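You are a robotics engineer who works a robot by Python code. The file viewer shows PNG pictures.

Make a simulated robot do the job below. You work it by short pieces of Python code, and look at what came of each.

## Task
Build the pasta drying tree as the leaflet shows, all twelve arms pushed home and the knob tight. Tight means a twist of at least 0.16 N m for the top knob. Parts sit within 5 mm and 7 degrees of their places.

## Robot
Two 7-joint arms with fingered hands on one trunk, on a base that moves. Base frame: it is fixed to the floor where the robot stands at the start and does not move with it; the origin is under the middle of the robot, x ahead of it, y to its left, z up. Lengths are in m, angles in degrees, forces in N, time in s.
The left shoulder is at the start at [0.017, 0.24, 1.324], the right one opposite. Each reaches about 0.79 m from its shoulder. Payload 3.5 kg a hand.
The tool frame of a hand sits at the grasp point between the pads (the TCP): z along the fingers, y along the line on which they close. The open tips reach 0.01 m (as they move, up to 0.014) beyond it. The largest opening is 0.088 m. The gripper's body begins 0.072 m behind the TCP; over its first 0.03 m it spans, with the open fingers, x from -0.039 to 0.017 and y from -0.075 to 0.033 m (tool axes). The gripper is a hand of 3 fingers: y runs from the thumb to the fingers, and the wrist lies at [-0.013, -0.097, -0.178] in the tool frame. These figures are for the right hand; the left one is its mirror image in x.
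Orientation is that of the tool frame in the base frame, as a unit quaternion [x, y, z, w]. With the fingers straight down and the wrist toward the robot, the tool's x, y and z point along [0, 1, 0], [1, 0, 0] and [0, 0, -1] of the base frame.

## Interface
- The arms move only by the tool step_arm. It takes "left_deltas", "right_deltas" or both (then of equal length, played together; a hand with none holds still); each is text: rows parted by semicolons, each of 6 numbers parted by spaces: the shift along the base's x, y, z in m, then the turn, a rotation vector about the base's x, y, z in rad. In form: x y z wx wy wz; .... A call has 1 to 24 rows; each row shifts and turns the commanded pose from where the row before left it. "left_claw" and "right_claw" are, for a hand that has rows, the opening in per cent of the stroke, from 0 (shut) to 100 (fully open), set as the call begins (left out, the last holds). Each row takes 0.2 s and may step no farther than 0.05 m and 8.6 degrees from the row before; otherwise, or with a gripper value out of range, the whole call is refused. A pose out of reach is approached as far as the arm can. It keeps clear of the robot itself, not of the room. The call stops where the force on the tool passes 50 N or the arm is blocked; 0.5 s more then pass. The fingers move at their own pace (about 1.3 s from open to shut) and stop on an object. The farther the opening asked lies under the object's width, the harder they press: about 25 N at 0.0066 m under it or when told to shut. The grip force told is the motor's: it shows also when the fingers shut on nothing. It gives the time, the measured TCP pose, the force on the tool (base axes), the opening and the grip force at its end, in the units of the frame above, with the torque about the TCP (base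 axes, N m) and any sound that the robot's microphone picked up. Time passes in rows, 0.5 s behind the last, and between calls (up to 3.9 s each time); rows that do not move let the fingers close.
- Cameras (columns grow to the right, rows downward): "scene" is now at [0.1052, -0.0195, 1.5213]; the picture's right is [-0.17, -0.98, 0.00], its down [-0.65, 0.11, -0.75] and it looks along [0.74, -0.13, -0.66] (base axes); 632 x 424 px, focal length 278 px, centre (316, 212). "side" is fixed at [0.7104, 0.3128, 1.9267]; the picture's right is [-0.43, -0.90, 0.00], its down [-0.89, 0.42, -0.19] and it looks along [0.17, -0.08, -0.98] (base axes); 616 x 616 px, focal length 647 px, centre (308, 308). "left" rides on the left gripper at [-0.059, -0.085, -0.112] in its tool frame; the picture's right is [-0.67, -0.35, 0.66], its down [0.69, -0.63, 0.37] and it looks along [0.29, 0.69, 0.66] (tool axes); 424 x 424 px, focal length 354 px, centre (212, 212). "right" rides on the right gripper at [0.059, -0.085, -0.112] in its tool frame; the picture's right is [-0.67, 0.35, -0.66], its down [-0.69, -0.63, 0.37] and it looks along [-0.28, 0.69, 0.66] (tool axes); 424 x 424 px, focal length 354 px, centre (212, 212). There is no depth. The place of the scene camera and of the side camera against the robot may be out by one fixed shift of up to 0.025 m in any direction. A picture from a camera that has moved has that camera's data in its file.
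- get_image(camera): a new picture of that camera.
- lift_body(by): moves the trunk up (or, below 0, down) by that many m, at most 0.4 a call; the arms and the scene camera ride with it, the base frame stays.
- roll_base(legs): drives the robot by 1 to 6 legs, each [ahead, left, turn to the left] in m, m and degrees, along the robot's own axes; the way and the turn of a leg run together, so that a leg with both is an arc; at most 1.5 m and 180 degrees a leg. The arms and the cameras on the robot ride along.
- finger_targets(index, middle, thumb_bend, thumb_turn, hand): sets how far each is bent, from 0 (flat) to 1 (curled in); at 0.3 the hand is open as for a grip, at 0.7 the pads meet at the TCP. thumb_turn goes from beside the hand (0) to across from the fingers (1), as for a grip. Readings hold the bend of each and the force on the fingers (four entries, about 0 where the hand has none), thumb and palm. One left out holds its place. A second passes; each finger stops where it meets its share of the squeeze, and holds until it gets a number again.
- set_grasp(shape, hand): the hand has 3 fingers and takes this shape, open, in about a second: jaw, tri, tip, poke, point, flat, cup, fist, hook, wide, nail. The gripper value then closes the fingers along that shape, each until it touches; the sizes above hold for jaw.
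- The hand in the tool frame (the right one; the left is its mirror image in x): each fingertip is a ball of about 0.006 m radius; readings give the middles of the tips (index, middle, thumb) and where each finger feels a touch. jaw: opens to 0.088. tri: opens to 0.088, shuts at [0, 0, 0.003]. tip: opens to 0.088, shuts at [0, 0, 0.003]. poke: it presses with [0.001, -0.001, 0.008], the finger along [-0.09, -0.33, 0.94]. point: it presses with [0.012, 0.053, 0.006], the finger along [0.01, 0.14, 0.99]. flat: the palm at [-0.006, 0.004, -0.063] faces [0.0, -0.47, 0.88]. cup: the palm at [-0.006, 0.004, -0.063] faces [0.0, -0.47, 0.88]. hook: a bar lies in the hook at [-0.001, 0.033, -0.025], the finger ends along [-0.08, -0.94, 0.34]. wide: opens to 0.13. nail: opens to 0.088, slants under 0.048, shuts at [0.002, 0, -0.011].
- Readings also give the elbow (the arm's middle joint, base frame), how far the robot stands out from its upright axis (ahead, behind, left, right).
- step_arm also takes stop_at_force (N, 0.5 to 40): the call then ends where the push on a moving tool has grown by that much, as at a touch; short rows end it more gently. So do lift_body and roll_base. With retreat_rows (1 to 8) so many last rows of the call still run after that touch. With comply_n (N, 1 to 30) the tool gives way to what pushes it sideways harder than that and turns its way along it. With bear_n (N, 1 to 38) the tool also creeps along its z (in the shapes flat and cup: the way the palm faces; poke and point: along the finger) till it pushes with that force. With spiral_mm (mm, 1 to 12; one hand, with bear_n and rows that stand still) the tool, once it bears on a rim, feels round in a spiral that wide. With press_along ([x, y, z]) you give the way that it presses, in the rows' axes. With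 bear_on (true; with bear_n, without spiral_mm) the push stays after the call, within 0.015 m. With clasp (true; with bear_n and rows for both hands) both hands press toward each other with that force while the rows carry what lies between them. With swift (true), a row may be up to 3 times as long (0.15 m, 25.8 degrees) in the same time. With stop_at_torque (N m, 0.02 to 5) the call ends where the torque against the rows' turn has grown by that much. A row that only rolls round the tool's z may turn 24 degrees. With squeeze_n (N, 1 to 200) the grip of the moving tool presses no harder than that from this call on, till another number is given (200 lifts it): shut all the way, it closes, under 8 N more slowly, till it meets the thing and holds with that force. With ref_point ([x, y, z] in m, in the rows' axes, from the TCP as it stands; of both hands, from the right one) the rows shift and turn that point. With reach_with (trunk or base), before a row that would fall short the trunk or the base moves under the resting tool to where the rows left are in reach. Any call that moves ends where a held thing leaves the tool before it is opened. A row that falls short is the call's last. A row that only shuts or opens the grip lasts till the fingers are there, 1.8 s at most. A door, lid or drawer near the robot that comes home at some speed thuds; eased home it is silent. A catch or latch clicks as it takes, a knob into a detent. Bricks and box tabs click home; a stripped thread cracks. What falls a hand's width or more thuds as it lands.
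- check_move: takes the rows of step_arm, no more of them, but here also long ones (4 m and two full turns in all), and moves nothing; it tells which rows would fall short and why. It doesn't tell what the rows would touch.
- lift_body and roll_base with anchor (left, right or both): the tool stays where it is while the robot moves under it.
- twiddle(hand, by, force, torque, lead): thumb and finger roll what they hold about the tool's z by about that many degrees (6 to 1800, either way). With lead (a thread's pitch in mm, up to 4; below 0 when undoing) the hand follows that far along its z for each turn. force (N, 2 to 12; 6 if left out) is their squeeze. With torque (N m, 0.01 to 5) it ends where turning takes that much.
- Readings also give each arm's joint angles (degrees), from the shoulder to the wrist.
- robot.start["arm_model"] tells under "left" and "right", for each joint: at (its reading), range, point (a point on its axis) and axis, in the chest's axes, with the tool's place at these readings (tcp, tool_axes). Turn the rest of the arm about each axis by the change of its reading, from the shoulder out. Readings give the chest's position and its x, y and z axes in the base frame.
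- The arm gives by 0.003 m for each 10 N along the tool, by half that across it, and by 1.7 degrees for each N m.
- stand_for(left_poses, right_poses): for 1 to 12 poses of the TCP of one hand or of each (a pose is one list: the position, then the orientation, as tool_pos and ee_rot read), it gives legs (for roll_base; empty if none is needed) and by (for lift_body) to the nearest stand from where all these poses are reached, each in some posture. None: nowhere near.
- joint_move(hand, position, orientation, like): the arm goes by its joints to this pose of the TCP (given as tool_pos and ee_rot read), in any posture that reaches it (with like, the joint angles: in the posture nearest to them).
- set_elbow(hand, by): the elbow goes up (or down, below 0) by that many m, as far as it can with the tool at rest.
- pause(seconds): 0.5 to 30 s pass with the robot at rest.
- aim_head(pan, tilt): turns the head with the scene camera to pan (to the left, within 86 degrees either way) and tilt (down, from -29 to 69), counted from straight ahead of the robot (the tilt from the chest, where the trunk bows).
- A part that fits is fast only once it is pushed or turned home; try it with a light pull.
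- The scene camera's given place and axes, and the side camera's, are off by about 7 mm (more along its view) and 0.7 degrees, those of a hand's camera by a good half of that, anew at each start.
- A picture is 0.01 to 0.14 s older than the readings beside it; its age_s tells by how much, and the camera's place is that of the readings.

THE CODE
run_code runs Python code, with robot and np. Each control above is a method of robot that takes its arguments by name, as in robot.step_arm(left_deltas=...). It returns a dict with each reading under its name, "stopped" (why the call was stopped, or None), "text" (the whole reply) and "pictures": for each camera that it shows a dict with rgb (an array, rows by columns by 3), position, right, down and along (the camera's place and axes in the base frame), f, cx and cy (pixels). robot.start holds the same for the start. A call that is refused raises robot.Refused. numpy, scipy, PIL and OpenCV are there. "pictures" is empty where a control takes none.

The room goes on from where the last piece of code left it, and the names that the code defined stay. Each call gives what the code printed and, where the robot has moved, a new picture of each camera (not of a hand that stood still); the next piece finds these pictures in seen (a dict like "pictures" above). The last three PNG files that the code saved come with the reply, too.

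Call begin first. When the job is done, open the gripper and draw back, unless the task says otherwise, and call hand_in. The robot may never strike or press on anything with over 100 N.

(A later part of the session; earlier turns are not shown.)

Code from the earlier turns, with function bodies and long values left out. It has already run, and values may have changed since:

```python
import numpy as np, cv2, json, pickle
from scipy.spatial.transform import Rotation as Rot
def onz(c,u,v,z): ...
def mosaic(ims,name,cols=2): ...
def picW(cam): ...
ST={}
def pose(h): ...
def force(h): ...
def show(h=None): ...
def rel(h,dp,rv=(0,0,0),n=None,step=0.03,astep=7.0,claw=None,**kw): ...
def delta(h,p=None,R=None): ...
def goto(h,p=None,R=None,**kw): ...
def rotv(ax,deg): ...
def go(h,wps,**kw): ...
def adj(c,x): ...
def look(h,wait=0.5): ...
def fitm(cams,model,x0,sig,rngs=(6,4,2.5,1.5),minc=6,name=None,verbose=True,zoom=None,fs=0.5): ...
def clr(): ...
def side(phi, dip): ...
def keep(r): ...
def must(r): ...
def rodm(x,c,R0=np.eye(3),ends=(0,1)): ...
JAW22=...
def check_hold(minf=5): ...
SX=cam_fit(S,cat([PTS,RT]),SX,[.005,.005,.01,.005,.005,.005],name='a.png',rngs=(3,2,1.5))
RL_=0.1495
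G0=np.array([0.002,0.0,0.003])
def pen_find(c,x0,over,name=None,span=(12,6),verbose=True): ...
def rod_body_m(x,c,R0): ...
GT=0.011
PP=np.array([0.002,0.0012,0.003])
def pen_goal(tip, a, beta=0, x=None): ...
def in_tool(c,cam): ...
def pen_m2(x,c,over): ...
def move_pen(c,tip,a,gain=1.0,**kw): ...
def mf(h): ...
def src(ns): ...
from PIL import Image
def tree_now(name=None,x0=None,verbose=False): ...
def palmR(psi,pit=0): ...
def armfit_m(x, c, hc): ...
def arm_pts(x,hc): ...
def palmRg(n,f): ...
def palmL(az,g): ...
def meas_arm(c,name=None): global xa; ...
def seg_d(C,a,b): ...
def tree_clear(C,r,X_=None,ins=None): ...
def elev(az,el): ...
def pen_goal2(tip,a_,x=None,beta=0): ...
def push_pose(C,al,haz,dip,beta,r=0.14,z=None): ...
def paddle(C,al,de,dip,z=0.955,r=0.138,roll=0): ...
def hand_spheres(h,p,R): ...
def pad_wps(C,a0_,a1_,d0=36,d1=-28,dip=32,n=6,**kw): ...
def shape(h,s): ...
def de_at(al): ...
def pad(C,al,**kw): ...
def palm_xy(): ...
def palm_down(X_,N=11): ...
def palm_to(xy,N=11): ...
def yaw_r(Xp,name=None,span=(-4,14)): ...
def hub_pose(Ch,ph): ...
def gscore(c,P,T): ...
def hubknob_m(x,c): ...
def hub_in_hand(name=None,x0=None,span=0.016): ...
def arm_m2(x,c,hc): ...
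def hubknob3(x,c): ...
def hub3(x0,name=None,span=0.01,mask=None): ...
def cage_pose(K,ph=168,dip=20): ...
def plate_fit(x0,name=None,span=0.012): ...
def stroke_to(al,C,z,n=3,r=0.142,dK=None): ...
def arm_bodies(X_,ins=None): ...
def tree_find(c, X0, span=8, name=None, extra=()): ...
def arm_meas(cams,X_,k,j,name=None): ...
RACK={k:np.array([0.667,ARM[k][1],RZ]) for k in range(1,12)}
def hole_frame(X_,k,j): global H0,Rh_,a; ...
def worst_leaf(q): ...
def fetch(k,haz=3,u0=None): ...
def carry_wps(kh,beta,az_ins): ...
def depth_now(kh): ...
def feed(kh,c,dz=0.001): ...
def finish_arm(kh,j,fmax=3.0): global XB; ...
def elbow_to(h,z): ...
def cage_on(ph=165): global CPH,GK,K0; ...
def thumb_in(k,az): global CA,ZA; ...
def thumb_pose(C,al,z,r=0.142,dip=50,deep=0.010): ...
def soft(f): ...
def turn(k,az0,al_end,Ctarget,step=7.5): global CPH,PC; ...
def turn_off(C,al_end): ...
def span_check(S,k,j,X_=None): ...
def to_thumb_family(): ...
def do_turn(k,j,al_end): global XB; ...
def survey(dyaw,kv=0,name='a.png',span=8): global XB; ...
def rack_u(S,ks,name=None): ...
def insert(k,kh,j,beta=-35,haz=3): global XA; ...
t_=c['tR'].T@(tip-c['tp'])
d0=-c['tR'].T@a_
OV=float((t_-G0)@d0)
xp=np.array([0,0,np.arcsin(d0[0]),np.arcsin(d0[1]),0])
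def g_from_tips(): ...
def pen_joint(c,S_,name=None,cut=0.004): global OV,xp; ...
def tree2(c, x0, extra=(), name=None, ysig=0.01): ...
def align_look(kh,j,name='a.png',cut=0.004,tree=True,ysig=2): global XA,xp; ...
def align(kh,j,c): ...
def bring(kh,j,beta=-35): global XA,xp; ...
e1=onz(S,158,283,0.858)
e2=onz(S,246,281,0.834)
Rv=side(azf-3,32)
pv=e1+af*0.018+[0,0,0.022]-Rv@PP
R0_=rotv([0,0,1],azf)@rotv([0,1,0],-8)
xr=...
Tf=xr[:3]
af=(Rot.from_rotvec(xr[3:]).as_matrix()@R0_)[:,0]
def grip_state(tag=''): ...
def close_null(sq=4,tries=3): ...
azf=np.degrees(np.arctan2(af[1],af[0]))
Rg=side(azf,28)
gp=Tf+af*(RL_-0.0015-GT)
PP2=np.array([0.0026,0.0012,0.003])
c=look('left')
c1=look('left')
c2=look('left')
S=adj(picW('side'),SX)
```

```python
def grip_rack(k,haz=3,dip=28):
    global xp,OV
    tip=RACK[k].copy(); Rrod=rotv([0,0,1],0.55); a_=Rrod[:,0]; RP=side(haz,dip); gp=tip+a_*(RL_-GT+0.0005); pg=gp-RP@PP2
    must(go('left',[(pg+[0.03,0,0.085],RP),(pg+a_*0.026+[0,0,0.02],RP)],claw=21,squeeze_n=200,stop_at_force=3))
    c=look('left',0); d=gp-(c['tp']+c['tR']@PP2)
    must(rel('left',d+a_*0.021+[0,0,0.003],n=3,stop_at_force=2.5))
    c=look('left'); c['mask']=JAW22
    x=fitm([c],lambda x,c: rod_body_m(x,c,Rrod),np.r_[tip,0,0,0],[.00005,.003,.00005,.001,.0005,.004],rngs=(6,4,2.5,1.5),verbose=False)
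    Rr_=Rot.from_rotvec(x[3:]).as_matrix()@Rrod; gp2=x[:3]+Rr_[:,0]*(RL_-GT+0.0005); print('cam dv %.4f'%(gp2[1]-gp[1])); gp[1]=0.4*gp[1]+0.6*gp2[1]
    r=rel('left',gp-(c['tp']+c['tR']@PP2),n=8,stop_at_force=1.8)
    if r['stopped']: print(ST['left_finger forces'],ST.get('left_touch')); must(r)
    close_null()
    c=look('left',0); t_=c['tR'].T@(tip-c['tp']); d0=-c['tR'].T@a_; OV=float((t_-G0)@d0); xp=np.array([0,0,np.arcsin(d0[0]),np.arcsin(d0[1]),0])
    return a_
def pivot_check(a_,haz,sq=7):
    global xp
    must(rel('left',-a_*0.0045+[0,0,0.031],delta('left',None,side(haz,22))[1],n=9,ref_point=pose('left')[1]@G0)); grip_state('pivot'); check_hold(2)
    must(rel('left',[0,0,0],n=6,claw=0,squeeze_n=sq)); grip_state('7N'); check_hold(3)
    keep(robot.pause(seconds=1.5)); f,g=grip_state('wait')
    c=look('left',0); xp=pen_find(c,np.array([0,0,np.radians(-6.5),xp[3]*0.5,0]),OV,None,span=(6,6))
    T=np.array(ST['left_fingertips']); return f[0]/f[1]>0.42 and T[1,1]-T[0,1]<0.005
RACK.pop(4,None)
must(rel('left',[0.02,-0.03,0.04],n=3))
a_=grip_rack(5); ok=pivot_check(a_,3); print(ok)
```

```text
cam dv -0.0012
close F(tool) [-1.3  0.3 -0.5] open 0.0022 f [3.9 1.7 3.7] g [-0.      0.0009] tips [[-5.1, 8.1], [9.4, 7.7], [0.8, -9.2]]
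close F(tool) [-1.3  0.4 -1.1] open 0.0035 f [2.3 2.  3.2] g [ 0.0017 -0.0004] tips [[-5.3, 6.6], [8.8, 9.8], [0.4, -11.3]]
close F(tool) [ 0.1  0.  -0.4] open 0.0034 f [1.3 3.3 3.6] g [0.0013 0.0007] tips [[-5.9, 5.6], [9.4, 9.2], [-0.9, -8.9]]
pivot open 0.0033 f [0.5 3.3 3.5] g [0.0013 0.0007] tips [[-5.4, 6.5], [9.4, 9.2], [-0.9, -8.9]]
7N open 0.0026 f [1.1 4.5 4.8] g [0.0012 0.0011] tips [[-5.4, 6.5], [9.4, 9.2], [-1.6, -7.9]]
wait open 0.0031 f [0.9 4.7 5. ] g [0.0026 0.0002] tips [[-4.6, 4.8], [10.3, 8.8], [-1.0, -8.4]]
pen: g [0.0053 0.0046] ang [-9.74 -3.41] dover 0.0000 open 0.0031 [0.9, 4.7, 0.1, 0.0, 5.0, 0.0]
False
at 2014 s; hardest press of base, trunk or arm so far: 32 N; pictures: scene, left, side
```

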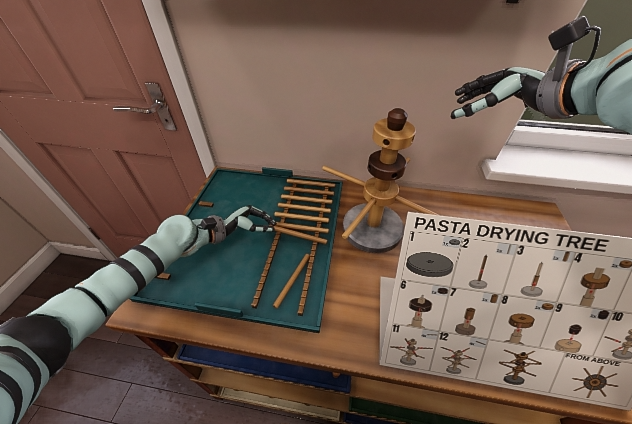

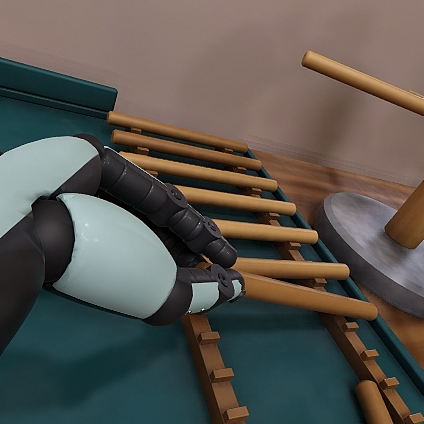

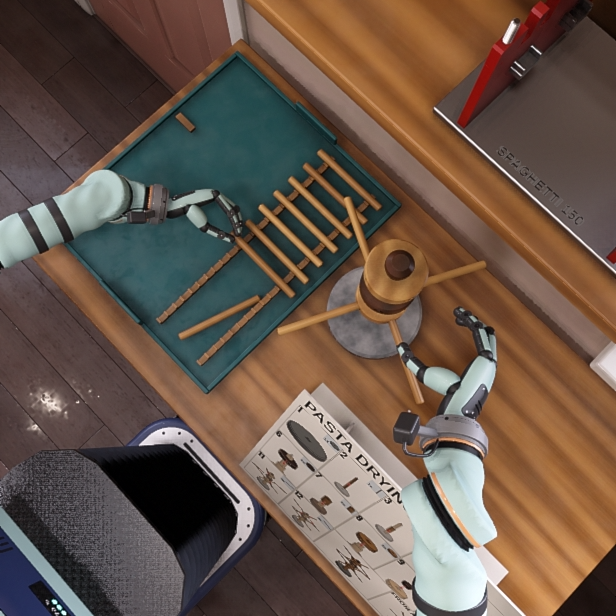

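```python
src(['grip_rack','pivot_check','close_null','grip_state','pen_grip','pen_pivot','fetch','bring','align','feed','finish_arm'])
```

```text
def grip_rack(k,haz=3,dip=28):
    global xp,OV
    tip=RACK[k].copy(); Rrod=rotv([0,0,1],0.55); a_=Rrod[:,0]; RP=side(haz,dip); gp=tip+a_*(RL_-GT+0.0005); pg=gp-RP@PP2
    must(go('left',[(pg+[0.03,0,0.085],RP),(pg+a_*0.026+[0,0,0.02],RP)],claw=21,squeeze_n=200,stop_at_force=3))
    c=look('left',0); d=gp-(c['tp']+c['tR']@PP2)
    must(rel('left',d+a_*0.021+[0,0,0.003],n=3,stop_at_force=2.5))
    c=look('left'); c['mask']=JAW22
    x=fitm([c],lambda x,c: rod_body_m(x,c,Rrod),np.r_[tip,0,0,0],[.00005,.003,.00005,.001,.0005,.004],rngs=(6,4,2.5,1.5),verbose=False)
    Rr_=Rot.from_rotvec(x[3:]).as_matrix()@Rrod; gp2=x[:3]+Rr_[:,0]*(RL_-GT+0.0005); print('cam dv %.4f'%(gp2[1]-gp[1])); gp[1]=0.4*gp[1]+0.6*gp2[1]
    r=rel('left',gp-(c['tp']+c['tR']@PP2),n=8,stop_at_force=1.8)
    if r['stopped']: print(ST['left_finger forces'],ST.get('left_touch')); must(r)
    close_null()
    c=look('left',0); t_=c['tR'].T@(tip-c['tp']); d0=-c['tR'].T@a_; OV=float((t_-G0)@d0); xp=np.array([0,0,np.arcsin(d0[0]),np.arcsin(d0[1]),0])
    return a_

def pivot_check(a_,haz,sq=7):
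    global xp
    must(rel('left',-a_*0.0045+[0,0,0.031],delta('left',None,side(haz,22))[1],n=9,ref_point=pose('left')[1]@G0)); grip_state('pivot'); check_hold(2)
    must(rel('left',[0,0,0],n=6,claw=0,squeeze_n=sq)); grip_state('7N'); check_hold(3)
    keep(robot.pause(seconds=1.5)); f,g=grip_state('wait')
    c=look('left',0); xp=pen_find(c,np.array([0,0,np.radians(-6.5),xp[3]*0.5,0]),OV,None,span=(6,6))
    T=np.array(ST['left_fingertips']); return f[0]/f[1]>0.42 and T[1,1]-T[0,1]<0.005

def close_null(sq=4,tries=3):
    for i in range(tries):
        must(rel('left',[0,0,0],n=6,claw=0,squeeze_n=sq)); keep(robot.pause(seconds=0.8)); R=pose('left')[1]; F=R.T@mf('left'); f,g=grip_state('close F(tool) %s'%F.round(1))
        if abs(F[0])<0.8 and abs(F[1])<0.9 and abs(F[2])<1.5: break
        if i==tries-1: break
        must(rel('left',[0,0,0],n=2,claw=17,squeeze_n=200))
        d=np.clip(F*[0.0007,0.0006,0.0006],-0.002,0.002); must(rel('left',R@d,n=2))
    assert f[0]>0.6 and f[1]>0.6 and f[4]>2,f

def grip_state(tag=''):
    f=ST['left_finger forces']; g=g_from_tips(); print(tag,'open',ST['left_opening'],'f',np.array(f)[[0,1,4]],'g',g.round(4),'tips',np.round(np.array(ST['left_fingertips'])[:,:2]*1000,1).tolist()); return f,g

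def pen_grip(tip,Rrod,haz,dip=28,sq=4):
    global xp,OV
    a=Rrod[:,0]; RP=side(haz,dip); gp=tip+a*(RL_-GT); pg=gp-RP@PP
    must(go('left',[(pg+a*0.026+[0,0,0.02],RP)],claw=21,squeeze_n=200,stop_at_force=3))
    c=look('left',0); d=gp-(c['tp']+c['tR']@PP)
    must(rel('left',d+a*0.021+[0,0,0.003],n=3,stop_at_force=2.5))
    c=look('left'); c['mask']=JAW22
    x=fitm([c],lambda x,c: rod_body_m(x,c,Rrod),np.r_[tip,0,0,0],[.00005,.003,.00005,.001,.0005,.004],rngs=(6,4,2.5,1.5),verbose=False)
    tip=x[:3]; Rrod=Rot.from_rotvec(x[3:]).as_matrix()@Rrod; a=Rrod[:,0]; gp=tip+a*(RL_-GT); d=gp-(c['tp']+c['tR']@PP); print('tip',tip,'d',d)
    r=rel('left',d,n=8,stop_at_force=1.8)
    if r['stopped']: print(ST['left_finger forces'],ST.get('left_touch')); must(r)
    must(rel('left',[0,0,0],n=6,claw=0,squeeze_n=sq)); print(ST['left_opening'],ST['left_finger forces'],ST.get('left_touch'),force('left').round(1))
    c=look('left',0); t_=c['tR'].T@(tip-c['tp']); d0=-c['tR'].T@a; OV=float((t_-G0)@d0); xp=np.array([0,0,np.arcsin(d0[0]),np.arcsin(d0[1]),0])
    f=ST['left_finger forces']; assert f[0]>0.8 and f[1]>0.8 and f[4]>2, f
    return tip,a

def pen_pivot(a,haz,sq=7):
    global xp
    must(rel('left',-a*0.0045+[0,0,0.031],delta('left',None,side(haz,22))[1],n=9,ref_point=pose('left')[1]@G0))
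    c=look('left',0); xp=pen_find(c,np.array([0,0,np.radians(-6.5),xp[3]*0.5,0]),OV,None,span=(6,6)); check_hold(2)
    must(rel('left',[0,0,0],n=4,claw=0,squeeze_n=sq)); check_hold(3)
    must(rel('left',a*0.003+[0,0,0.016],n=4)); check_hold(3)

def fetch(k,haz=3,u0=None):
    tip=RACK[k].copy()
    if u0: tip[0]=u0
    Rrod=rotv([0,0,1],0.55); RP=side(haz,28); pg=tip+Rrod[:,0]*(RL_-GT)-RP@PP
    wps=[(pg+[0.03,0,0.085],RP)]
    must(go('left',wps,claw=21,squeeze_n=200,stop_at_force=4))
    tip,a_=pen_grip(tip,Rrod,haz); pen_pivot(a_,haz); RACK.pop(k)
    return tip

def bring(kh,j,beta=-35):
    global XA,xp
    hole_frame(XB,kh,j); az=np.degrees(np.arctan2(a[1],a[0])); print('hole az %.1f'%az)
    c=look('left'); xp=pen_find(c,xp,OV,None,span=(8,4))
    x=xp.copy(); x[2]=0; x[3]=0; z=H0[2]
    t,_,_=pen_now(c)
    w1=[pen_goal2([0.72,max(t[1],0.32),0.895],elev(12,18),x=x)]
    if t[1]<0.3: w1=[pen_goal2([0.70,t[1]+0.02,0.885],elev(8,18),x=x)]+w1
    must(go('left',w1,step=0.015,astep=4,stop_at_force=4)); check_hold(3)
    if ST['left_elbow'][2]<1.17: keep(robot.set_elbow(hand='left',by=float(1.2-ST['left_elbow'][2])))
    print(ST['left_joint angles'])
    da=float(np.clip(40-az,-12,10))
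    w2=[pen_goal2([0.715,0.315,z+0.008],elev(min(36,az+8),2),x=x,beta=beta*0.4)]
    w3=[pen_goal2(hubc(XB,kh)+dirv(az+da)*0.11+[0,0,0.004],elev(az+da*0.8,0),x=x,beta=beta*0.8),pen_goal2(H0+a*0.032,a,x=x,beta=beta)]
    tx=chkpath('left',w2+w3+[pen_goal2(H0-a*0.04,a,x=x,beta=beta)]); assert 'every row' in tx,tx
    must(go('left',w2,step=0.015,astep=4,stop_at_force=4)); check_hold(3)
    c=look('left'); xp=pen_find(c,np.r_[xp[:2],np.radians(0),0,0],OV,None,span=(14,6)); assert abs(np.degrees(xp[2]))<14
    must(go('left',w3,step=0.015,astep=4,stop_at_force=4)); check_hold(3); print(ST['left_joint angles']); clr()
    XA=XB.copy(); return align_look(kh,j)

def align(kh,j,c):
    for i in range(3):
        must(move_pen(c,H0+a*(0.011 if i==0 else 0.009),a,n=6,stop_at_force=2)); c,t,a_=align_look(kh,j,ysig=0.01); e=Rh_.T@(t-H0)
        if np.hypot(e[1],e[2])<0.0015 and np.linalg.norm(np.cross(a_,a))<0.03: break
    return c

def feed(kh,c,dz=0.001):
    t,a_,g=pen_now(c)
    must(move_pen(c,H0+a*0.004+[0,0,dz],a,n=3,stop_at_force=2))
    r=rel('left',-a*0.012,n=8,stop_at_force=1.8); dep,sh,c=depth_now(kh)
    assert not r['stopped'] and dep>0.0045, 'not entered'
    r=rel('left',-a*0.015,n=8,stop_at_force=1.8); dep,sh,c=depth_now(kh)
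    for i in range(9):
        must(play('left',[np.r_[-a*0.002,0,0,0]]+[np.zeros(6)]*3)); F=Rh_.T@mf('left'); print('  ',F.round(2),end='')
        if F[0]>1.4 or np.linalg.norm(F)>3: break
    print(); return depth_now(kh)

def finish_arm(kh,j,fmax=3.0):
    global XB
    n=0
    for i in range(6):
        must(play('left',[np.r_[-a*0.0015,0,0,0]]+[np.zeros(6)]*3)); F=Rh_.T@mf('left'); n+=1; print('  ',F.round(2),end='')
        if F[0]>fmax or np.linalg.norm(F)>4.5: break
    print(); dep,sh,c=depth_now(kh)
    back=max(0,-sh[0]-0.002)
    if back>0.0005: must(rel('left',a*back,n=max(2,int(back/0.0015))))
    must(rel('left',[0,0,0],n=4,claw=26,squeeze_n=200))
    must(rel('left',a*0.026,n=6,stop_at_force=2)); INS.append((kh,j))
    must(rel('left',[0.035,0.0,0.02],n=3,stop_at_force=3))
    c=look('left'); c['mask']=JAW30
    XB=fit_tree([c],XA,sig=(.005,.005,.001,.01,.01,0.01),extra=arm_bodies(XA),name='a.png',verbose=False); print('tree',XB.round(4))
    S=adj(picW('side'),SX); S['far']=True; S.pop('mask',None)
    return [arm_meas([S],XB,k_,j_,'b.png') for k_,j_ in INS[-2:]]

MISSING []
at 2014 s; hardest press of base, trunk or arm so far: 32 N; pictures: none, as the robot has not moved
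```

```python
src(['do_turn','to_thumb_family','cage_on','thumb_in','turn','turn_off','survey','align_look','depth_now','hole_frame','pen_goal2','pen_now','check_hold','side','span_check','arm_meas','clr','tree_clear'])
print(pose('left'), ST['left_finger forces'], OV, xp, G0, PP, PP2, RL_, GT)
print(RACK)
```

```text
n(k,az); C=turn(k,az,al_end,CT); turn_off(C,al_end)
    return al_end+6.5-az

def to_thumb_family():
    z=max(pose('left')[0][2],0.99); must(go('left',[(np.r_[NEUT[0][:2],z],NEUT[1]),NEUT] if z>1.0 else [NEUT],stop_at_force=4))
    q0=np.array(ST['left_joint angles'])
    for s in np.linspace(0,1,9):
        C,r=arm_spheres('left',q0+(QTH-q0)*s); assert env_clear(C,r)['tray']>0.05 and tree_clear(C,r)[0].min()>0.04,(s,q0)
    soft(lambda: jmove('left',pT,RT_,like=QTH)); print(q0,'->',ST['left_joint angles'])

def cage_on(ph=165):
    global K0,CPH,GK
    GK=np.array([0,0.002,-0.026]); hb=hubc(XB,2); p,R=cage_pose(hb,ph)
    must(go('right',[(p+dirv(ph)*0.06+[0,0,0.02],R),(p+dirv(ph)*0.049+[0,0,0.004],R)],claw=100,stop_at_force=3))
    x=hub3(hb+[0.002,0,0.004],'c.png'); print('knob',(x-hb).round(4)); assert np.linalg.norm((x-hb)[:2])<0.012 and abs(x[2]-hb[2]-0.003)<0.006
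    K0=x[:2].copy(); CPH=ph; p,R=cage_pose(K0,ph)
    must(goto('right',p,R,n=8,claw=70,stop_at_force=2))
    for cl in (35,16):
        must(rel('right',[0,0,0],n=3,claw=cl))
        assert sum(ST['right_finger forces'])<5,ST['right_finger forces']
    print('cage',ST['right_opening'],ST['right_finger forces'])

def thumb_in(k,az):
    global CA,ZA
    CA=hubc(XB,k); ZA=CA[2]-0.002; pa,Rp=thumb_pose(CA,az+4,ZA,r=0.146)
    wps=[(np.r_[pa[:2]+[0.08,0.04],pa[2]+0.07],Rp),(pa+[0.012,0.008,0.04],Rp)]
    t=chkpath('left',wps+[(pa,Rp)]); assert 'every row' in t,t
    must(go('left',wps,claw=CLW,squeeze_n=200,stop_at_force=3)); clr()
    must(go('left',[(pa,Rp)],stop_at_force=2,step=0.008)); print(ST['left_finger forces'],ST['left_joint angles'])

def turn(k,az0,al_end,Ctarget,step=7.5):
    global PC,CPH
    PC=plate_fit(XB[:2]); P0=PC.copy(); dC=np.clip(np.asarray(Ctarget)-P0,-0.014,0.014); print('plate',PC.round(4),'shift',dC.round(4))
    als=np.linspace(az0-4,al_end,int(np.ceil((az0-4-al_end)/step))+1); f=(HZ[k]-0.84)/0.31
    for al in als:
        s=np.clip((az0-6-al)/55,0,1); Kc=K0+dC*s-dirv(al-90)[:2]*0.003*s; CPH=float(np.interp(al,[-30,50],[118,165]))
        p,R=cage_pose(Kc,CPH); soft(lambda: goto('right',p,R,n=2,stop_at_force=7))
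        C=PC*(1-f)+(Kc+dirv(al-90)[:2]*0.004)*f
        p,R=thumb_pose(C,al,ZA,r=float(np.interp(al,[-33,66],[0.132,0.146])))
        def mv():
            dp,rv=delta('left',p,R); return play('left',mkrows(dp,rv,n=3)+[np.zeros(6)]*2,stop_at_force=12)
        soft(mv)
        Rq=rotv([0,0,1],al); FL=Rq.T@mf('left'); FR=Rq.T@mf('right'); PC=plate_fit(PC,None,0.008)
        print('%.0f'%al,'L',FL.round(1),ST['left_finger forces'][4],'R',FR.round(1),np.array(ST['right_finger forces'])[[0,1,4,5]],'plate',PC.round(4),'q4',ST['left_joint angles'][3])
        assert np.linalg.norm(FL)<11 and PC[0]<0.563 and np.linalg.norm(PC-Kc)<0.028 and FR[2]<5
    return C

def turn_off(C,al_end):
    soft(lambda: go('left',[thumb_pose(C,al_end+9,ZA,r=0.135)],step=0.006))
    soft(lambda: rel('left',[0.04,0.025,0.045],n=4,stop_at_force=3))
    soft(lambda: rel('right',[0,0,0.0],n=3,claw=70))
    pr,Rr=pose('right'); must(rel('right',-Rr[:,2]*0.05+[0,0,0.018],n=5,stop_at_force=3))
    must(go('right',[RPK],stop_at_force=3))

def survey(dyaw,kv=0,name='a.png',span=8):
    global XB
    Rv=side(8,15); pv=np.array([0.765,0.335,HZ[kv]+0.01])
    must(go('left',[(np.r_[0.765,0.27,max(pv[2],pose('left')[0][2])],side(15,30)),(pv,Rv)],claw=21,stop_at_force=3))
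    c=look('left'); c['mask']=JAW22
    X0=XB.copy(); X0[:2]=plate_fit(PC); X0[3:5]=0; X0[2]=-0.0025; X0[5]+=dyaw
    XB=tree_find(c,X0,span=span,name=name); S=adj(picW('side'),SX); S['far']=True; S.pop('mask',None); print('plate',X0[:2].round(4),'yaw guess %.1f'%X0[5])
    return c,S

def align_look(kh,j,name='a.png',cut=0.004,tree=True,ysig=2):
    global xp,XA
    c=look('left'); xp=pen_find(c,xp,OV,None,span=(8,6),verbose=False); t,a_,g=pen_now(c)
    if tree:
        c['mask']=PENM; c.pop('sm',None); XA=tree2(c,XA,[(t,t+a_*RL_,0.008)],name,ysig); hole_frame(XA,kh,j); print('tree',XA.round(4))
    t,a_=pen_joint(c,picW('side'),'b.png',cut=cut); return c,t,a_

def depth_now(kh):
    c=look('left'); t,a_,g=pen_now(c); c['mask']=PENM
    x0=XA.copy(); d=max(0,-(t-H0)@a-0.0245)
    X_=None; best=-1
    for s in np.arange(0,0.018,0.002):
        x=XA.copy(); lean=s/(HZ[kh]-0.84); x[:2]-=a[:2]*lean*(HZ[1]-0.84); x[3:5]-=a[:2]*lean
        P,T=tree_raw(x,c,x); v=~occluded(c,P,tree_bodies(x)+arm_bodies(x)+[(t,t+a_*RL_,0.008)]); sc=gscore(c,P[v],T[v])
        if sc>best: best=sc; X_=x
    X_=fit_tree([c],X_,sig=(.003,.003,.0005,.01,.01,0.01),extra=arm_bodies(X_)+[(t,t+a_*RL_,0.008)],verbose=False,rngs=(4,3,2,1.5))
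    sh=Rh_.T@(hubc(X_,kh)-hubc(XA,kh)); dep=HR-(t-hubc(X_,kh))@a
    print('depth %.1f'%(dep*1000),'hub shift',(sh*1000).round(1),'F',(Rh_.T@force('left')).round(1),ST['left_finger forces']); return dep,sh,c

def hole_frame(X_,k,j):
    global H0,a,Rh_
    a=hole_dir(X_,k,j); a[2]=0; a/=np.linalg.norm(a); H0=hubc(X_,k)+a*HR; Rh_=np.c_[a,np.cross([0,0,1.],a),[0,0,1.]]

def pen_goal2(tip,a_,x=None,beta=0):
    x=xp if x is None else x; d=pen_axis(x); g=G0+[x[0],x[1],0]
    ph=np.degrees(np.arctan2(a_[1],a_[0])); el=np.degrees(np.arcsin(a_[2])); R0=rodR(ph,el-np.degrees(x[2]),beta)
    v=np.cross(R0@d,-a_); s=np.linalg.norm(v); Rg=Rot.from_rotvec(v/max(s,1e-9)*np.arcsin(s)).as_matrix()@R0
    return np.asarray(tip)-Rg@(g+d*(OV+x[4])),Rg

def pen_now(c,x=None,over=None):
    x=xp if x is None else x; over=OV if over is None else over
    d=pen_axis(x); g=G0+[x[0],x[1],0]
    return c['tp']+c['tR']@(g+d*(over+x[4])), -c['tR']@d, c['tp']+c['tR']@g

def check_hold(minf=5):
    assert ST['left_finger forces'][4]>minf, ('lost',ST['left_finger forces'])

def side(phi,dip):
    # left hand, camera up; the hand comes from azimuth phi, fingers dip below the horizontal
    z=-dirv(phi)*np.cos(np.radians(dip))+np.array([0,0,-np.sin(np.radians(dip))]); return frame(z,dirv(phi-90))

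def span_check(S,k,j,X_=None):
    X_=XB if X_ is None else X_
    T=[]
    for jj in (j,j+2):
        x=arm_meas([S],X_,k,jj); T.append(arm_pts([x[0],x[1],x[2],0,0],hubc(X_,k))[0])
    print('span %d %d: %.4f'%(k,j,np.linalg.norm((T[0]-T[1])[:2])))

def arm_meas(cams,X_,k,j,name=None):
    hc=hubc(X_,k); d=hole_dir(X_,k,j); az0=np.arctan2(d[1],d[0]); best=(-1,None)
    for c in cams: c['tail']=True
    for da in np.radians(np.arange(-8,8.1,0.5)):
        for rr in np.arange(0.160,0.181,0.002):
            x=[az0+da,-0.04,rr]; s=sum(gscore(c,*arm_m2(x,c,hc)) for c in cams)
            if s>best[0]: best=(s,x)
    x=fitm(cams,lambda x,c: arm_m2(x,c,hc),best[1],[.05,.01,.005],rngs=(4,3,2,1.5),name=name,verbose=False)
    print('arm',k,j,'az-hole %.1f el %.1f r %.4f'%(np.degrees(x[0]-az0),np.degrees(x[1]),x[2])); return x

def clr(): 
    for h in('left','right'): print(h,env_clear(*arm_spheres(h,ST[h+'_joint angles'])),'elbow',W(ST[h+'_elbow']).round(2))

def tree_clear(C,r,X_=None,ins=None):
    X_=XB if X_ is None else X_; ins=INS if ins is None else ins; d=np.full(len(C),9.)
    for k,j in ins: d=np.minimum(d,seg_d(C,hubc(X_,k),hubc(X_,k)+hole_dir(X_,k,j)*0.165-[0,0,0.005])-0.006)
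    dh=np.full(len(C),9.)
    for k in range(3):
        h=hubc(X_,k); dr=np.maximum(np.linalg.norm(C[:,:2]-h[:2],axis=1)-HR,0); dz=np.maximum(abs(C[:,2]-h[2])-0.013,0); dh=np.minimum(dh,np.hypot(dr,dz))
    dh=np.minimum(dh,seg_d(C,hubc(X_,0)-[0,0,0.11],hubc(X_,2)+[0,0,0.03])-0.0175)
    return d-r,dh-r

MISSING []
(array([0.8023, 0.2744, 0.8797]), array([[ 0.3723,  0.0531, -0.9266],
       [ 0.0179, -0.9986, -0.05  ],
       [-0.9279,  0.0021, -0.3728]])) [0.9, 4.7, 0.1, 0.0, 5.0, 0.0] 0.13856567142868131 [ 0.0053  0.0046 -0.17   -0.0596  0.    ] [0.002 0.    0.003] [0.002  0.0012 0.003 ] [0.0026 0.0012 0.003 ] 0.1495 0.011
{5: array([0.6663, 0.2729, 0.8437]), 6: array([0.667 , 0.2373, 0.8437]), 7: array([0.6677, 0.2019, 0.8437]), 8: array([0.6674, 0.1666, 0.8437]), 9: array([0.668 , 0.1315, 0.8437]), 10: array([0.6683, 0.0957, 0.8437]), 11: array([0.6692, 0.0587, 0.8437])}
at 2014 s; hardest press of base, trunk or arm so far: 32 N; pictures: none, as the robot has not moved
```

```python
src(['do_turn','pen_joint','pen_find','move_pen'])
Rrod=rotv([0,0,1],0.55); a_=Rrod[:,0]
r=rel('left',a_*0.0045+[0,0,-0.029],delta('left',None,side(3,28))[1],n=9,ref_point=pose('left')[1]@G0,stop_at_force=2.5); grip_state('down'); print(r['stopped'],force('left'))
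r=rel('left',[0,0,-0.002],n=3,stop_at_force=1.5); print(r['stopped'],force('left')); grip_state('down')
```

```text
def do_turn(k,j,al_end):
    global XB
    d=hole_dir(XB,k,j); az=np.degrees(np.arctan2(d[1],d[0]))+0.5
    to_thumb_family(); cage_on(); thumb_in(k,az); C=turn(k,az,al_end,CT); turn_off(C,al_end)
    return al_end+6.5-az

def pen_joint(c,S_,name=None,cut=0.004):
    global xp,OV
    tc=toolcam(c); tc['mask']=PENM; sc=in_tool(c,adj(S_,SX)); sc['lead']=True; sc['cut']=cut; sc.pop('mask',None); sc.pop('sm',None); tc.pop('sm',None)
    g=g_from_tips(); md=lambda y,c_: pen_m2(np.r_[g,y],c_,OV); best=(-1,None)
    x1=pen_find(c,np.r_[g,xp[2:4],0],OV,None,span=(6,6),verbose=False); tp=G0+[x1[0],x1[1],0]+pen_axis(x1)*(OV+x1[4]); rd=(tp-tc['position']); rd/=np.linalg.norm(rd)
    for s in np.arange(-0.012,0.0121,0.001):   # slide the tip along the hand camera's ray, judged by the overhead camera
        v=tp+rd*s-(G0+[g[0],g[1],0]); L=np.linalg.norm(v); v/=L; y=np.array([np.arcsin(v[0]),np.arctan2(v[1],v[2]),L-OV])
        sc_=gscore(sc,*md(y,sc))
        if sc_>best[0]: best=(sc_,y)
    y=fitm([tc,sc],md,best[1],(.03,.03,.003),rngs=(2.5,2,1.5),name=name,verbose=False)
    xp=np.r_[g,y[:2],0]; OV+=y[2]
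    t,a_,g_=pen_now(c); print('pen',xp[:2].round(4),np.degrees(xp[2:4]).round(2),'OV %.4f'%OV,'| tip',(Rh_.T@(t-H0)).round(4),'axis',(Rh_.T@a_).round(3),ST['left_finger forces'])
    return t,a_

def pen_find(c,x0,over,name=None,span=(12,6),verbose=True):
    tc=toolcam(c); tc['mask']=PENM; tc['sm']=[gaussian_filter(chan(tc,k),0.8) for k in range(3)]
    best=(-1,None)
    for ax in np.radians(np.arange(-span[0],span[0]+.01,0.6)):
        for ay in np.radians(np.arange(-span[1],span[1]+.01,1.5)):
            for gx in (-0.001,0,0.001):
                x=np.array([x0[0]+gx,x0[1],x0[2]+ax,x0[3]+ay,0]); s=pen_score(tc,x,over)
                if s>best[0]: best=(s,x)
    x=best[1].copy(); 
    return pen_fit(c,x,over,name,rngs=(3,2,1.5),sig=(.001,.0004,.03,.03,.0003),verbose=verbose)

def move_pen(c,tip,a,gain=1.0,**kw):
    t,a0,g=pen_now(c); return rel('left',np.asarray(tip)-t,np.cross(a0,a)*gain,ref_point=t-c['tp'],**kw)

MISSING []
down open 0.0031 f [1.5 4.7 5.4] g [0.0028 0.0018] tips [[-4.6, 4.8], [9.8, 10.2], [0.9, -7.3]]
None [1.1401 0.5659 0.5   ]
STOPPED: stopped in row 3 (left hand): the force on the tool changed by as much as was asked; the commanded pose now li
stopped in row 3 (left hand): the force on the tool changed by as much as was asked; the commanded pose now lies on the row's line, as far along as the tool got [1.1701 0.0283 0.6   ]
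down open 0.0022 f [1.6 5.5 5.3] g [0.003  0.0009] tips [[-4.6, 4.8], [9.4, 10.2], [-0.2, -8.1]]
at 2018 s; hardest press of base, trunk or arm so far: 32 N; pictures: scene, left, side
```

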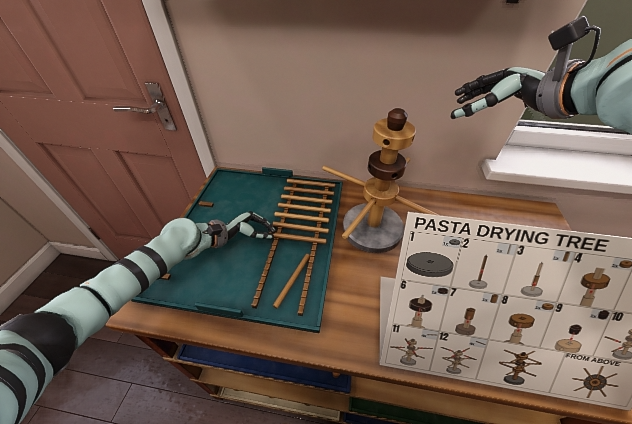

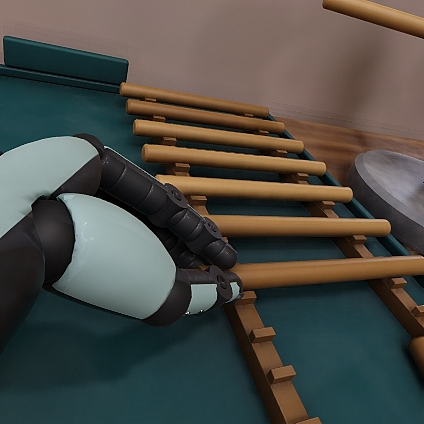

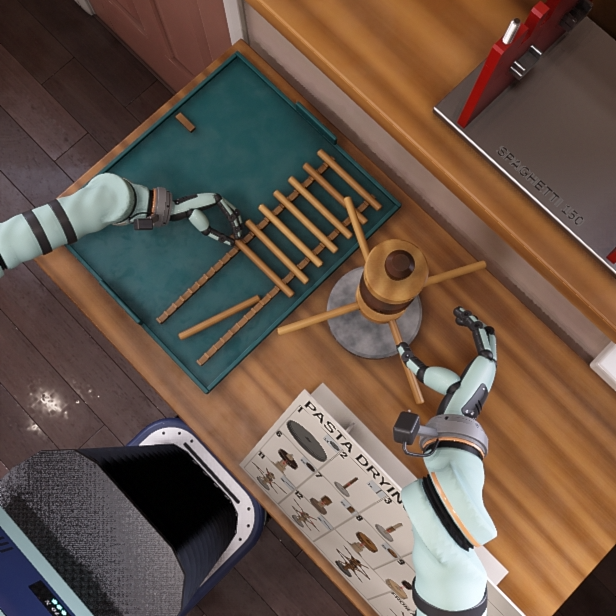

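```python
src(['rack_u','rod_body_m','g_from_tips'])
must(rel('left',[0,0,0],n=3,claw=21,squeeze_n=200))
must(rel('left',a_*0.024+[0,0,0.004],n=5,stop_at_force=2.5))
must(rel('left',[0.01,0,0.03],n=3,stop_at_force=2.5))
print(pose('left'))
```

```text
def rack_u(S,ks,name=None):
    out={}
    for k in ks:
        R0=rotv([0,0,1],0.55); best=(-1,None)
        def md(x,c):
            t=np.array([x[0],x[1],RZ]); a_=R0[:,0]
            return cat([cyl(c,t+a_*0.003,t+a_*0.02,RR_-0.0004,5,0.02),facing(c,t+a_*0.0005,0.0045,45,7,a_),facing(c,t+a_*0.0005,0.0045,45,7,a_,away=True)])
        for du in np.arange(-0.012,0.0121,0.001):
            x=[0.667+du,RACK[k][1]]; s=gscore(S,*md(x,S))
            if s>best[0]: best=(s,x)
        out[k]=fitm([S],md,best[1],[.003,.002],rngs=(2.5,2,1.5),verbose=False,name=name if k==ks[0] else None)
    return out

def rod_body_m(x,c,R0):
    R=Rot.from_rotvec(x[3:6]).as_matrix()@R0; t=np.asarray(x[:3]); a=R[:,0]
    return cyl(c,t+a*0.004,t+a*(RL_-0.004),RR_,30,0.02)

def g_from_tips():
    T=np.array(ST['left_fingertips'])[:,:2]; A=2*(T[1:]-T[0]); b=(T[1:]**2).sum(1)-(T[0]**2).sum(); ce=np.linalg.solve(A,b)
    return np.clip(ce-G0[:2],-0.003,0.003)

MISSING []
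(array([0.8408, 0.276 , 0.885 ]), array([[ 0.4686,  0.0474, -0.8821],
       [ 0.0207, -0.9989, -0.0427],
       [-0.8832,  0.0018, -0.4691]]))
at 2022 s; hardest press of base, trunk or arm so far: 32 N; pictures: scene, left, side
```

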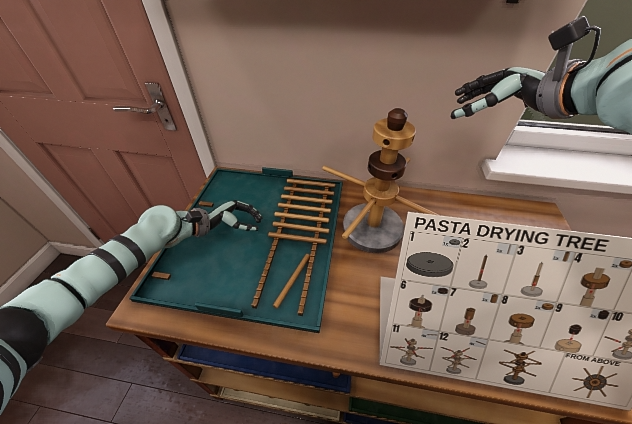

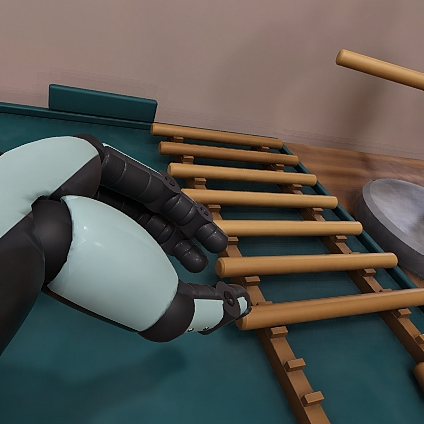

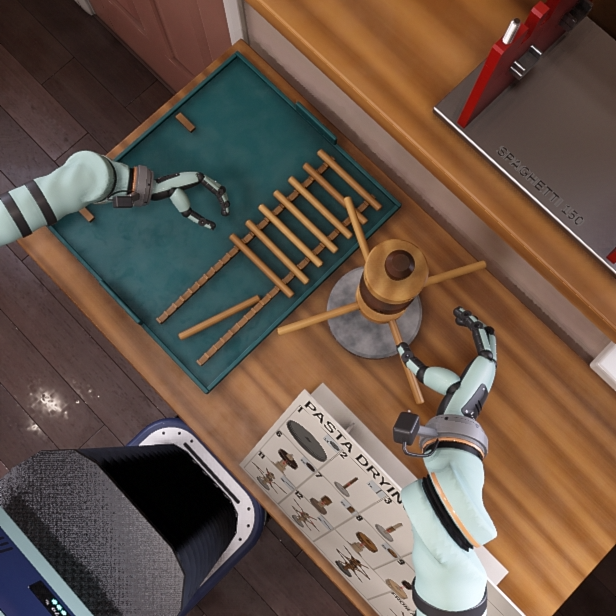

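```python
S=adj(picW('side'),SX); S['far']=True; S.pop('mask',None)
o=rack_u(S,[5,6]); print(o)
RACK[5][0]=o[5][0]
def close_null(sq=4,tries=4):
    for i in range(tries):
        must(rel('left',[0,0,0],n=6,claw=0,squeeze_n=sq)); keep(robot.pause(seconds=0.8)); R=pose('left')[1]; F=R.T@mf('left'); f,g=grip_state('close F(tool) %s'%F.round(1))
        ra=f[0]/max(f[1],0.1)
        if 1.0<=ra<=2.2 and abs(F[1])<1.2: break
        if i==tries-1: break
        must(rel('left',[0,0,0],n=2,claw=17,squeeze_n=200))
        dx=-0.0005 if ra>2.2 else (0.0006 if ra<1.0 else 0)
        if ra>3.5: dx=-0.0009
        d=np.array([dx,np.clip(F[1]*0.0006,-0.0015,0.0015),0]); print('   shift',d); must(rel('left',R@d,n=2))
    assert f[0]>0.6 and f[1]>0.6 and f[4]>2,f
a_=grip_rack(5); print(OV)
```

```text
{5: array([0.6642, 0.2725]), 6: array([0.6628, 0.2379])}
cam dv -0.0005
close F(tool) [-1.5 -0.1 -0.9] open 0.0041 f [1.5 2.7 4.1] g [0.0005 0.0013] tips [[-5.9, 8.0], [9.5, 9.5], [-1.3, -8.7]]
   shift [ 0.0006 -0.0001  0.    ]
close F(tool) [-0.9  0.1 -1.7] open 0.0033 f [2.1 2.2 5.7] g [0.0006 0.0002] tips [[-5.0, 7.6], [8.8, 8.8], [0.0, -10.1]]
   shift [0.0006 0.     0.    ]
close F(tool) [-0.3 -0.5 -1.4] open 0.005 f [3.4 1.  5.3] g [0.0003 0.0013] tips [[-6.2, 8.5], [10.0, 9.4], [0.3, -9.7]]
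   shift [-0.0005 -0.0003  0.    ]
close F(tool) [-0.1  0.8 -1.7] open 0.005 f [3.5 1.4 5.1] g [-0.0015  0.0001] tips [[-6.6, 8.7], [9.4, 6.8], [0.0, -11.0]]
0.13936347945126165
at 2048 s; hardest press of base, trunk or arm so far: 32 N; pictures: scene, left, side
```

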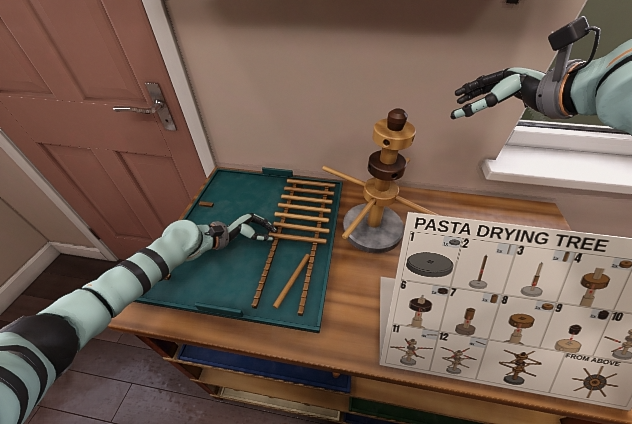

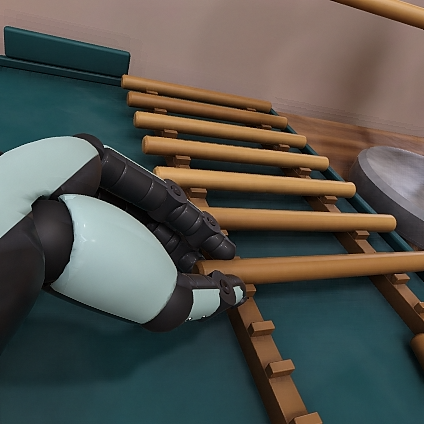

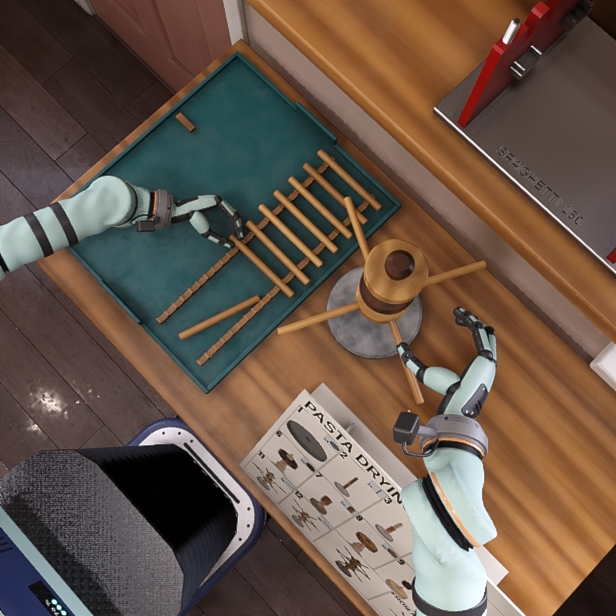

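```python
ok=pivot_check(a_,3); print(ok)
```

```text
pivot open 0.0049 f [2.5 1.8 3.5] g [-0.0008  0.0001] tips [[-6.6, 7.2], [9.4, 6.8], [0.1, -10.4]]
7N open 0.0048 f [4.3 3.4 6.1] g [-0.0001  0.    ] tips [[-5.4, 7.7], [10.3, 6.5], [0.1, -10.4]]
wait open 0.0048 f [4.3 3.4 6.1] g [-0.0001  0.    ] tips [[-5.4, 7.7], [10.3, 6.5], [0.1, -10.4]]
pen: g [-0.0006  0.0002] ang [-8.8  -2.77] dover 0.0000 open 0.0048 [4.3, 3.4, 0.0, 0.1, 6.1, 0.0]
True
at 2053 s; hardest press of base, trunk or arm so far: 32 N; pictures: scene, left, side
```

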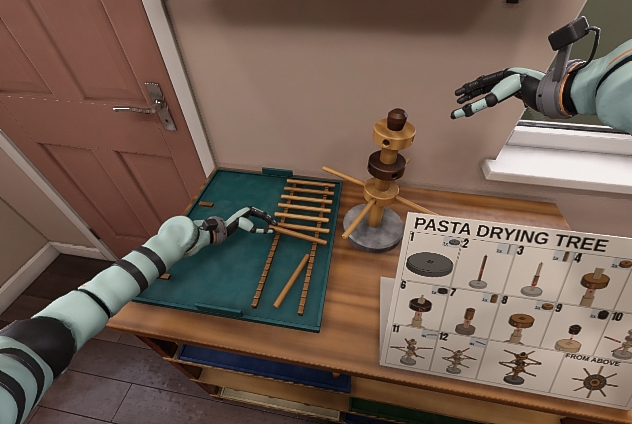

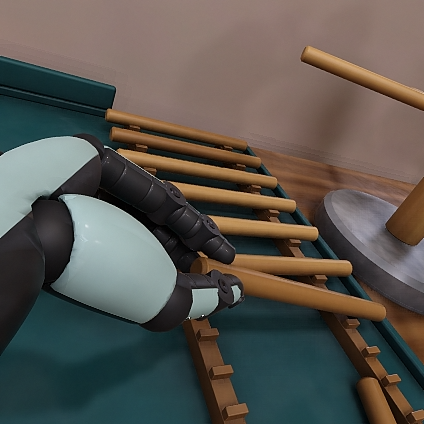

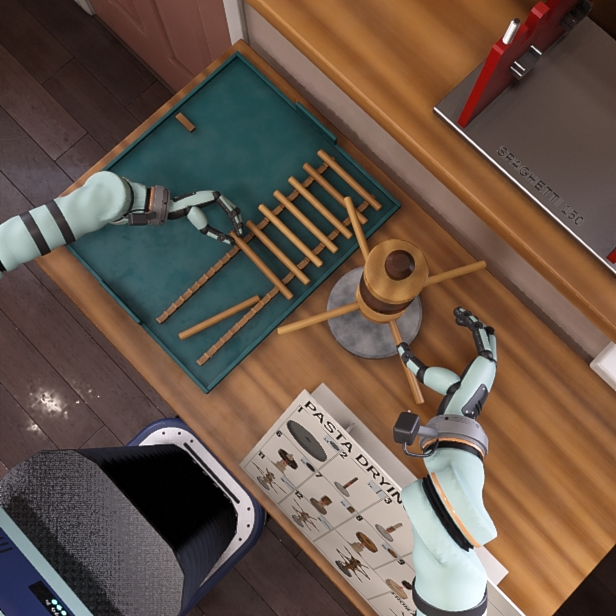

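```python
must(rel('left',a_*0.003+[0,0,0.016],n=4)); grip_state('lift'); check_hold(3); RACK.pop(5)
c,t,a_=bring(1,3,-15); grip_state('there')
```

```text
lift open 0.0048 f [4.2 3.4 6.1] g [-0.0001  0.    ] tips [[-5.4, 7.7], [10.3, 6.5], [0.1, -10.4]]
hole az 19.5
pen: g [-0.0006  0.0001] ang [-9.74 -2.86] dover -0.0000 open 0.0046 [4.4, 3.4, 0.0, 0.1, 6.5, 0.1]
NOTE: left hand out of reach, approached as far as the arm can: row 1
[10.9, 63.3, -28.8, 96.4, 158.0, -20.0, -13.8]
pen: g [ 0.0005 -0.    ] ang [-2.07 -3.76] dover -0.0000 open 0.0038 [3.4, 5.7, 0.0, 0.1, 6.5, 0.0]
[38.8, 62.0, -51.4, 101.8, 145.4, 10.9, 19.0]
left {'counter': 0.168, 'wall': 0.239, 'shelf': 0.305, 'leaf': 0.221, 'tray': 0.134, 'post': 0.153} elbow [1.06 0.64 1.11]
right {'counter': 0.281, 'wall': 0.209, 'shelf': 0.132, 'leaf': 0.117, 'tray': 0.376, 'post': 0.069} elbow [0.16 0.55 1.16]
tree [   0.5516    0.1907   -0.0015    0.0122    0.0014 -200.808 ]
pen [0.0015 0.0001] [ 0.74 -3.6 ] OV 0.1367 | tip [ 0.0324  0.0037 -0.0035] axis [ 0.991 -0.137 -0.001] [3.2, 5.7, 0.0, 0.0, 6.6, 0.1]
there open 0.0042 f [3.2 5.7 6.6] g [0.0015 0.0001] tips [[-5.1, 5.7], [10.1, 7.9], [0.4, -9.6]]
at 2073 s; hardest press of base, trunk or arm so far: 32 N; pictures: scene, left, side, a.png, b.png
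```

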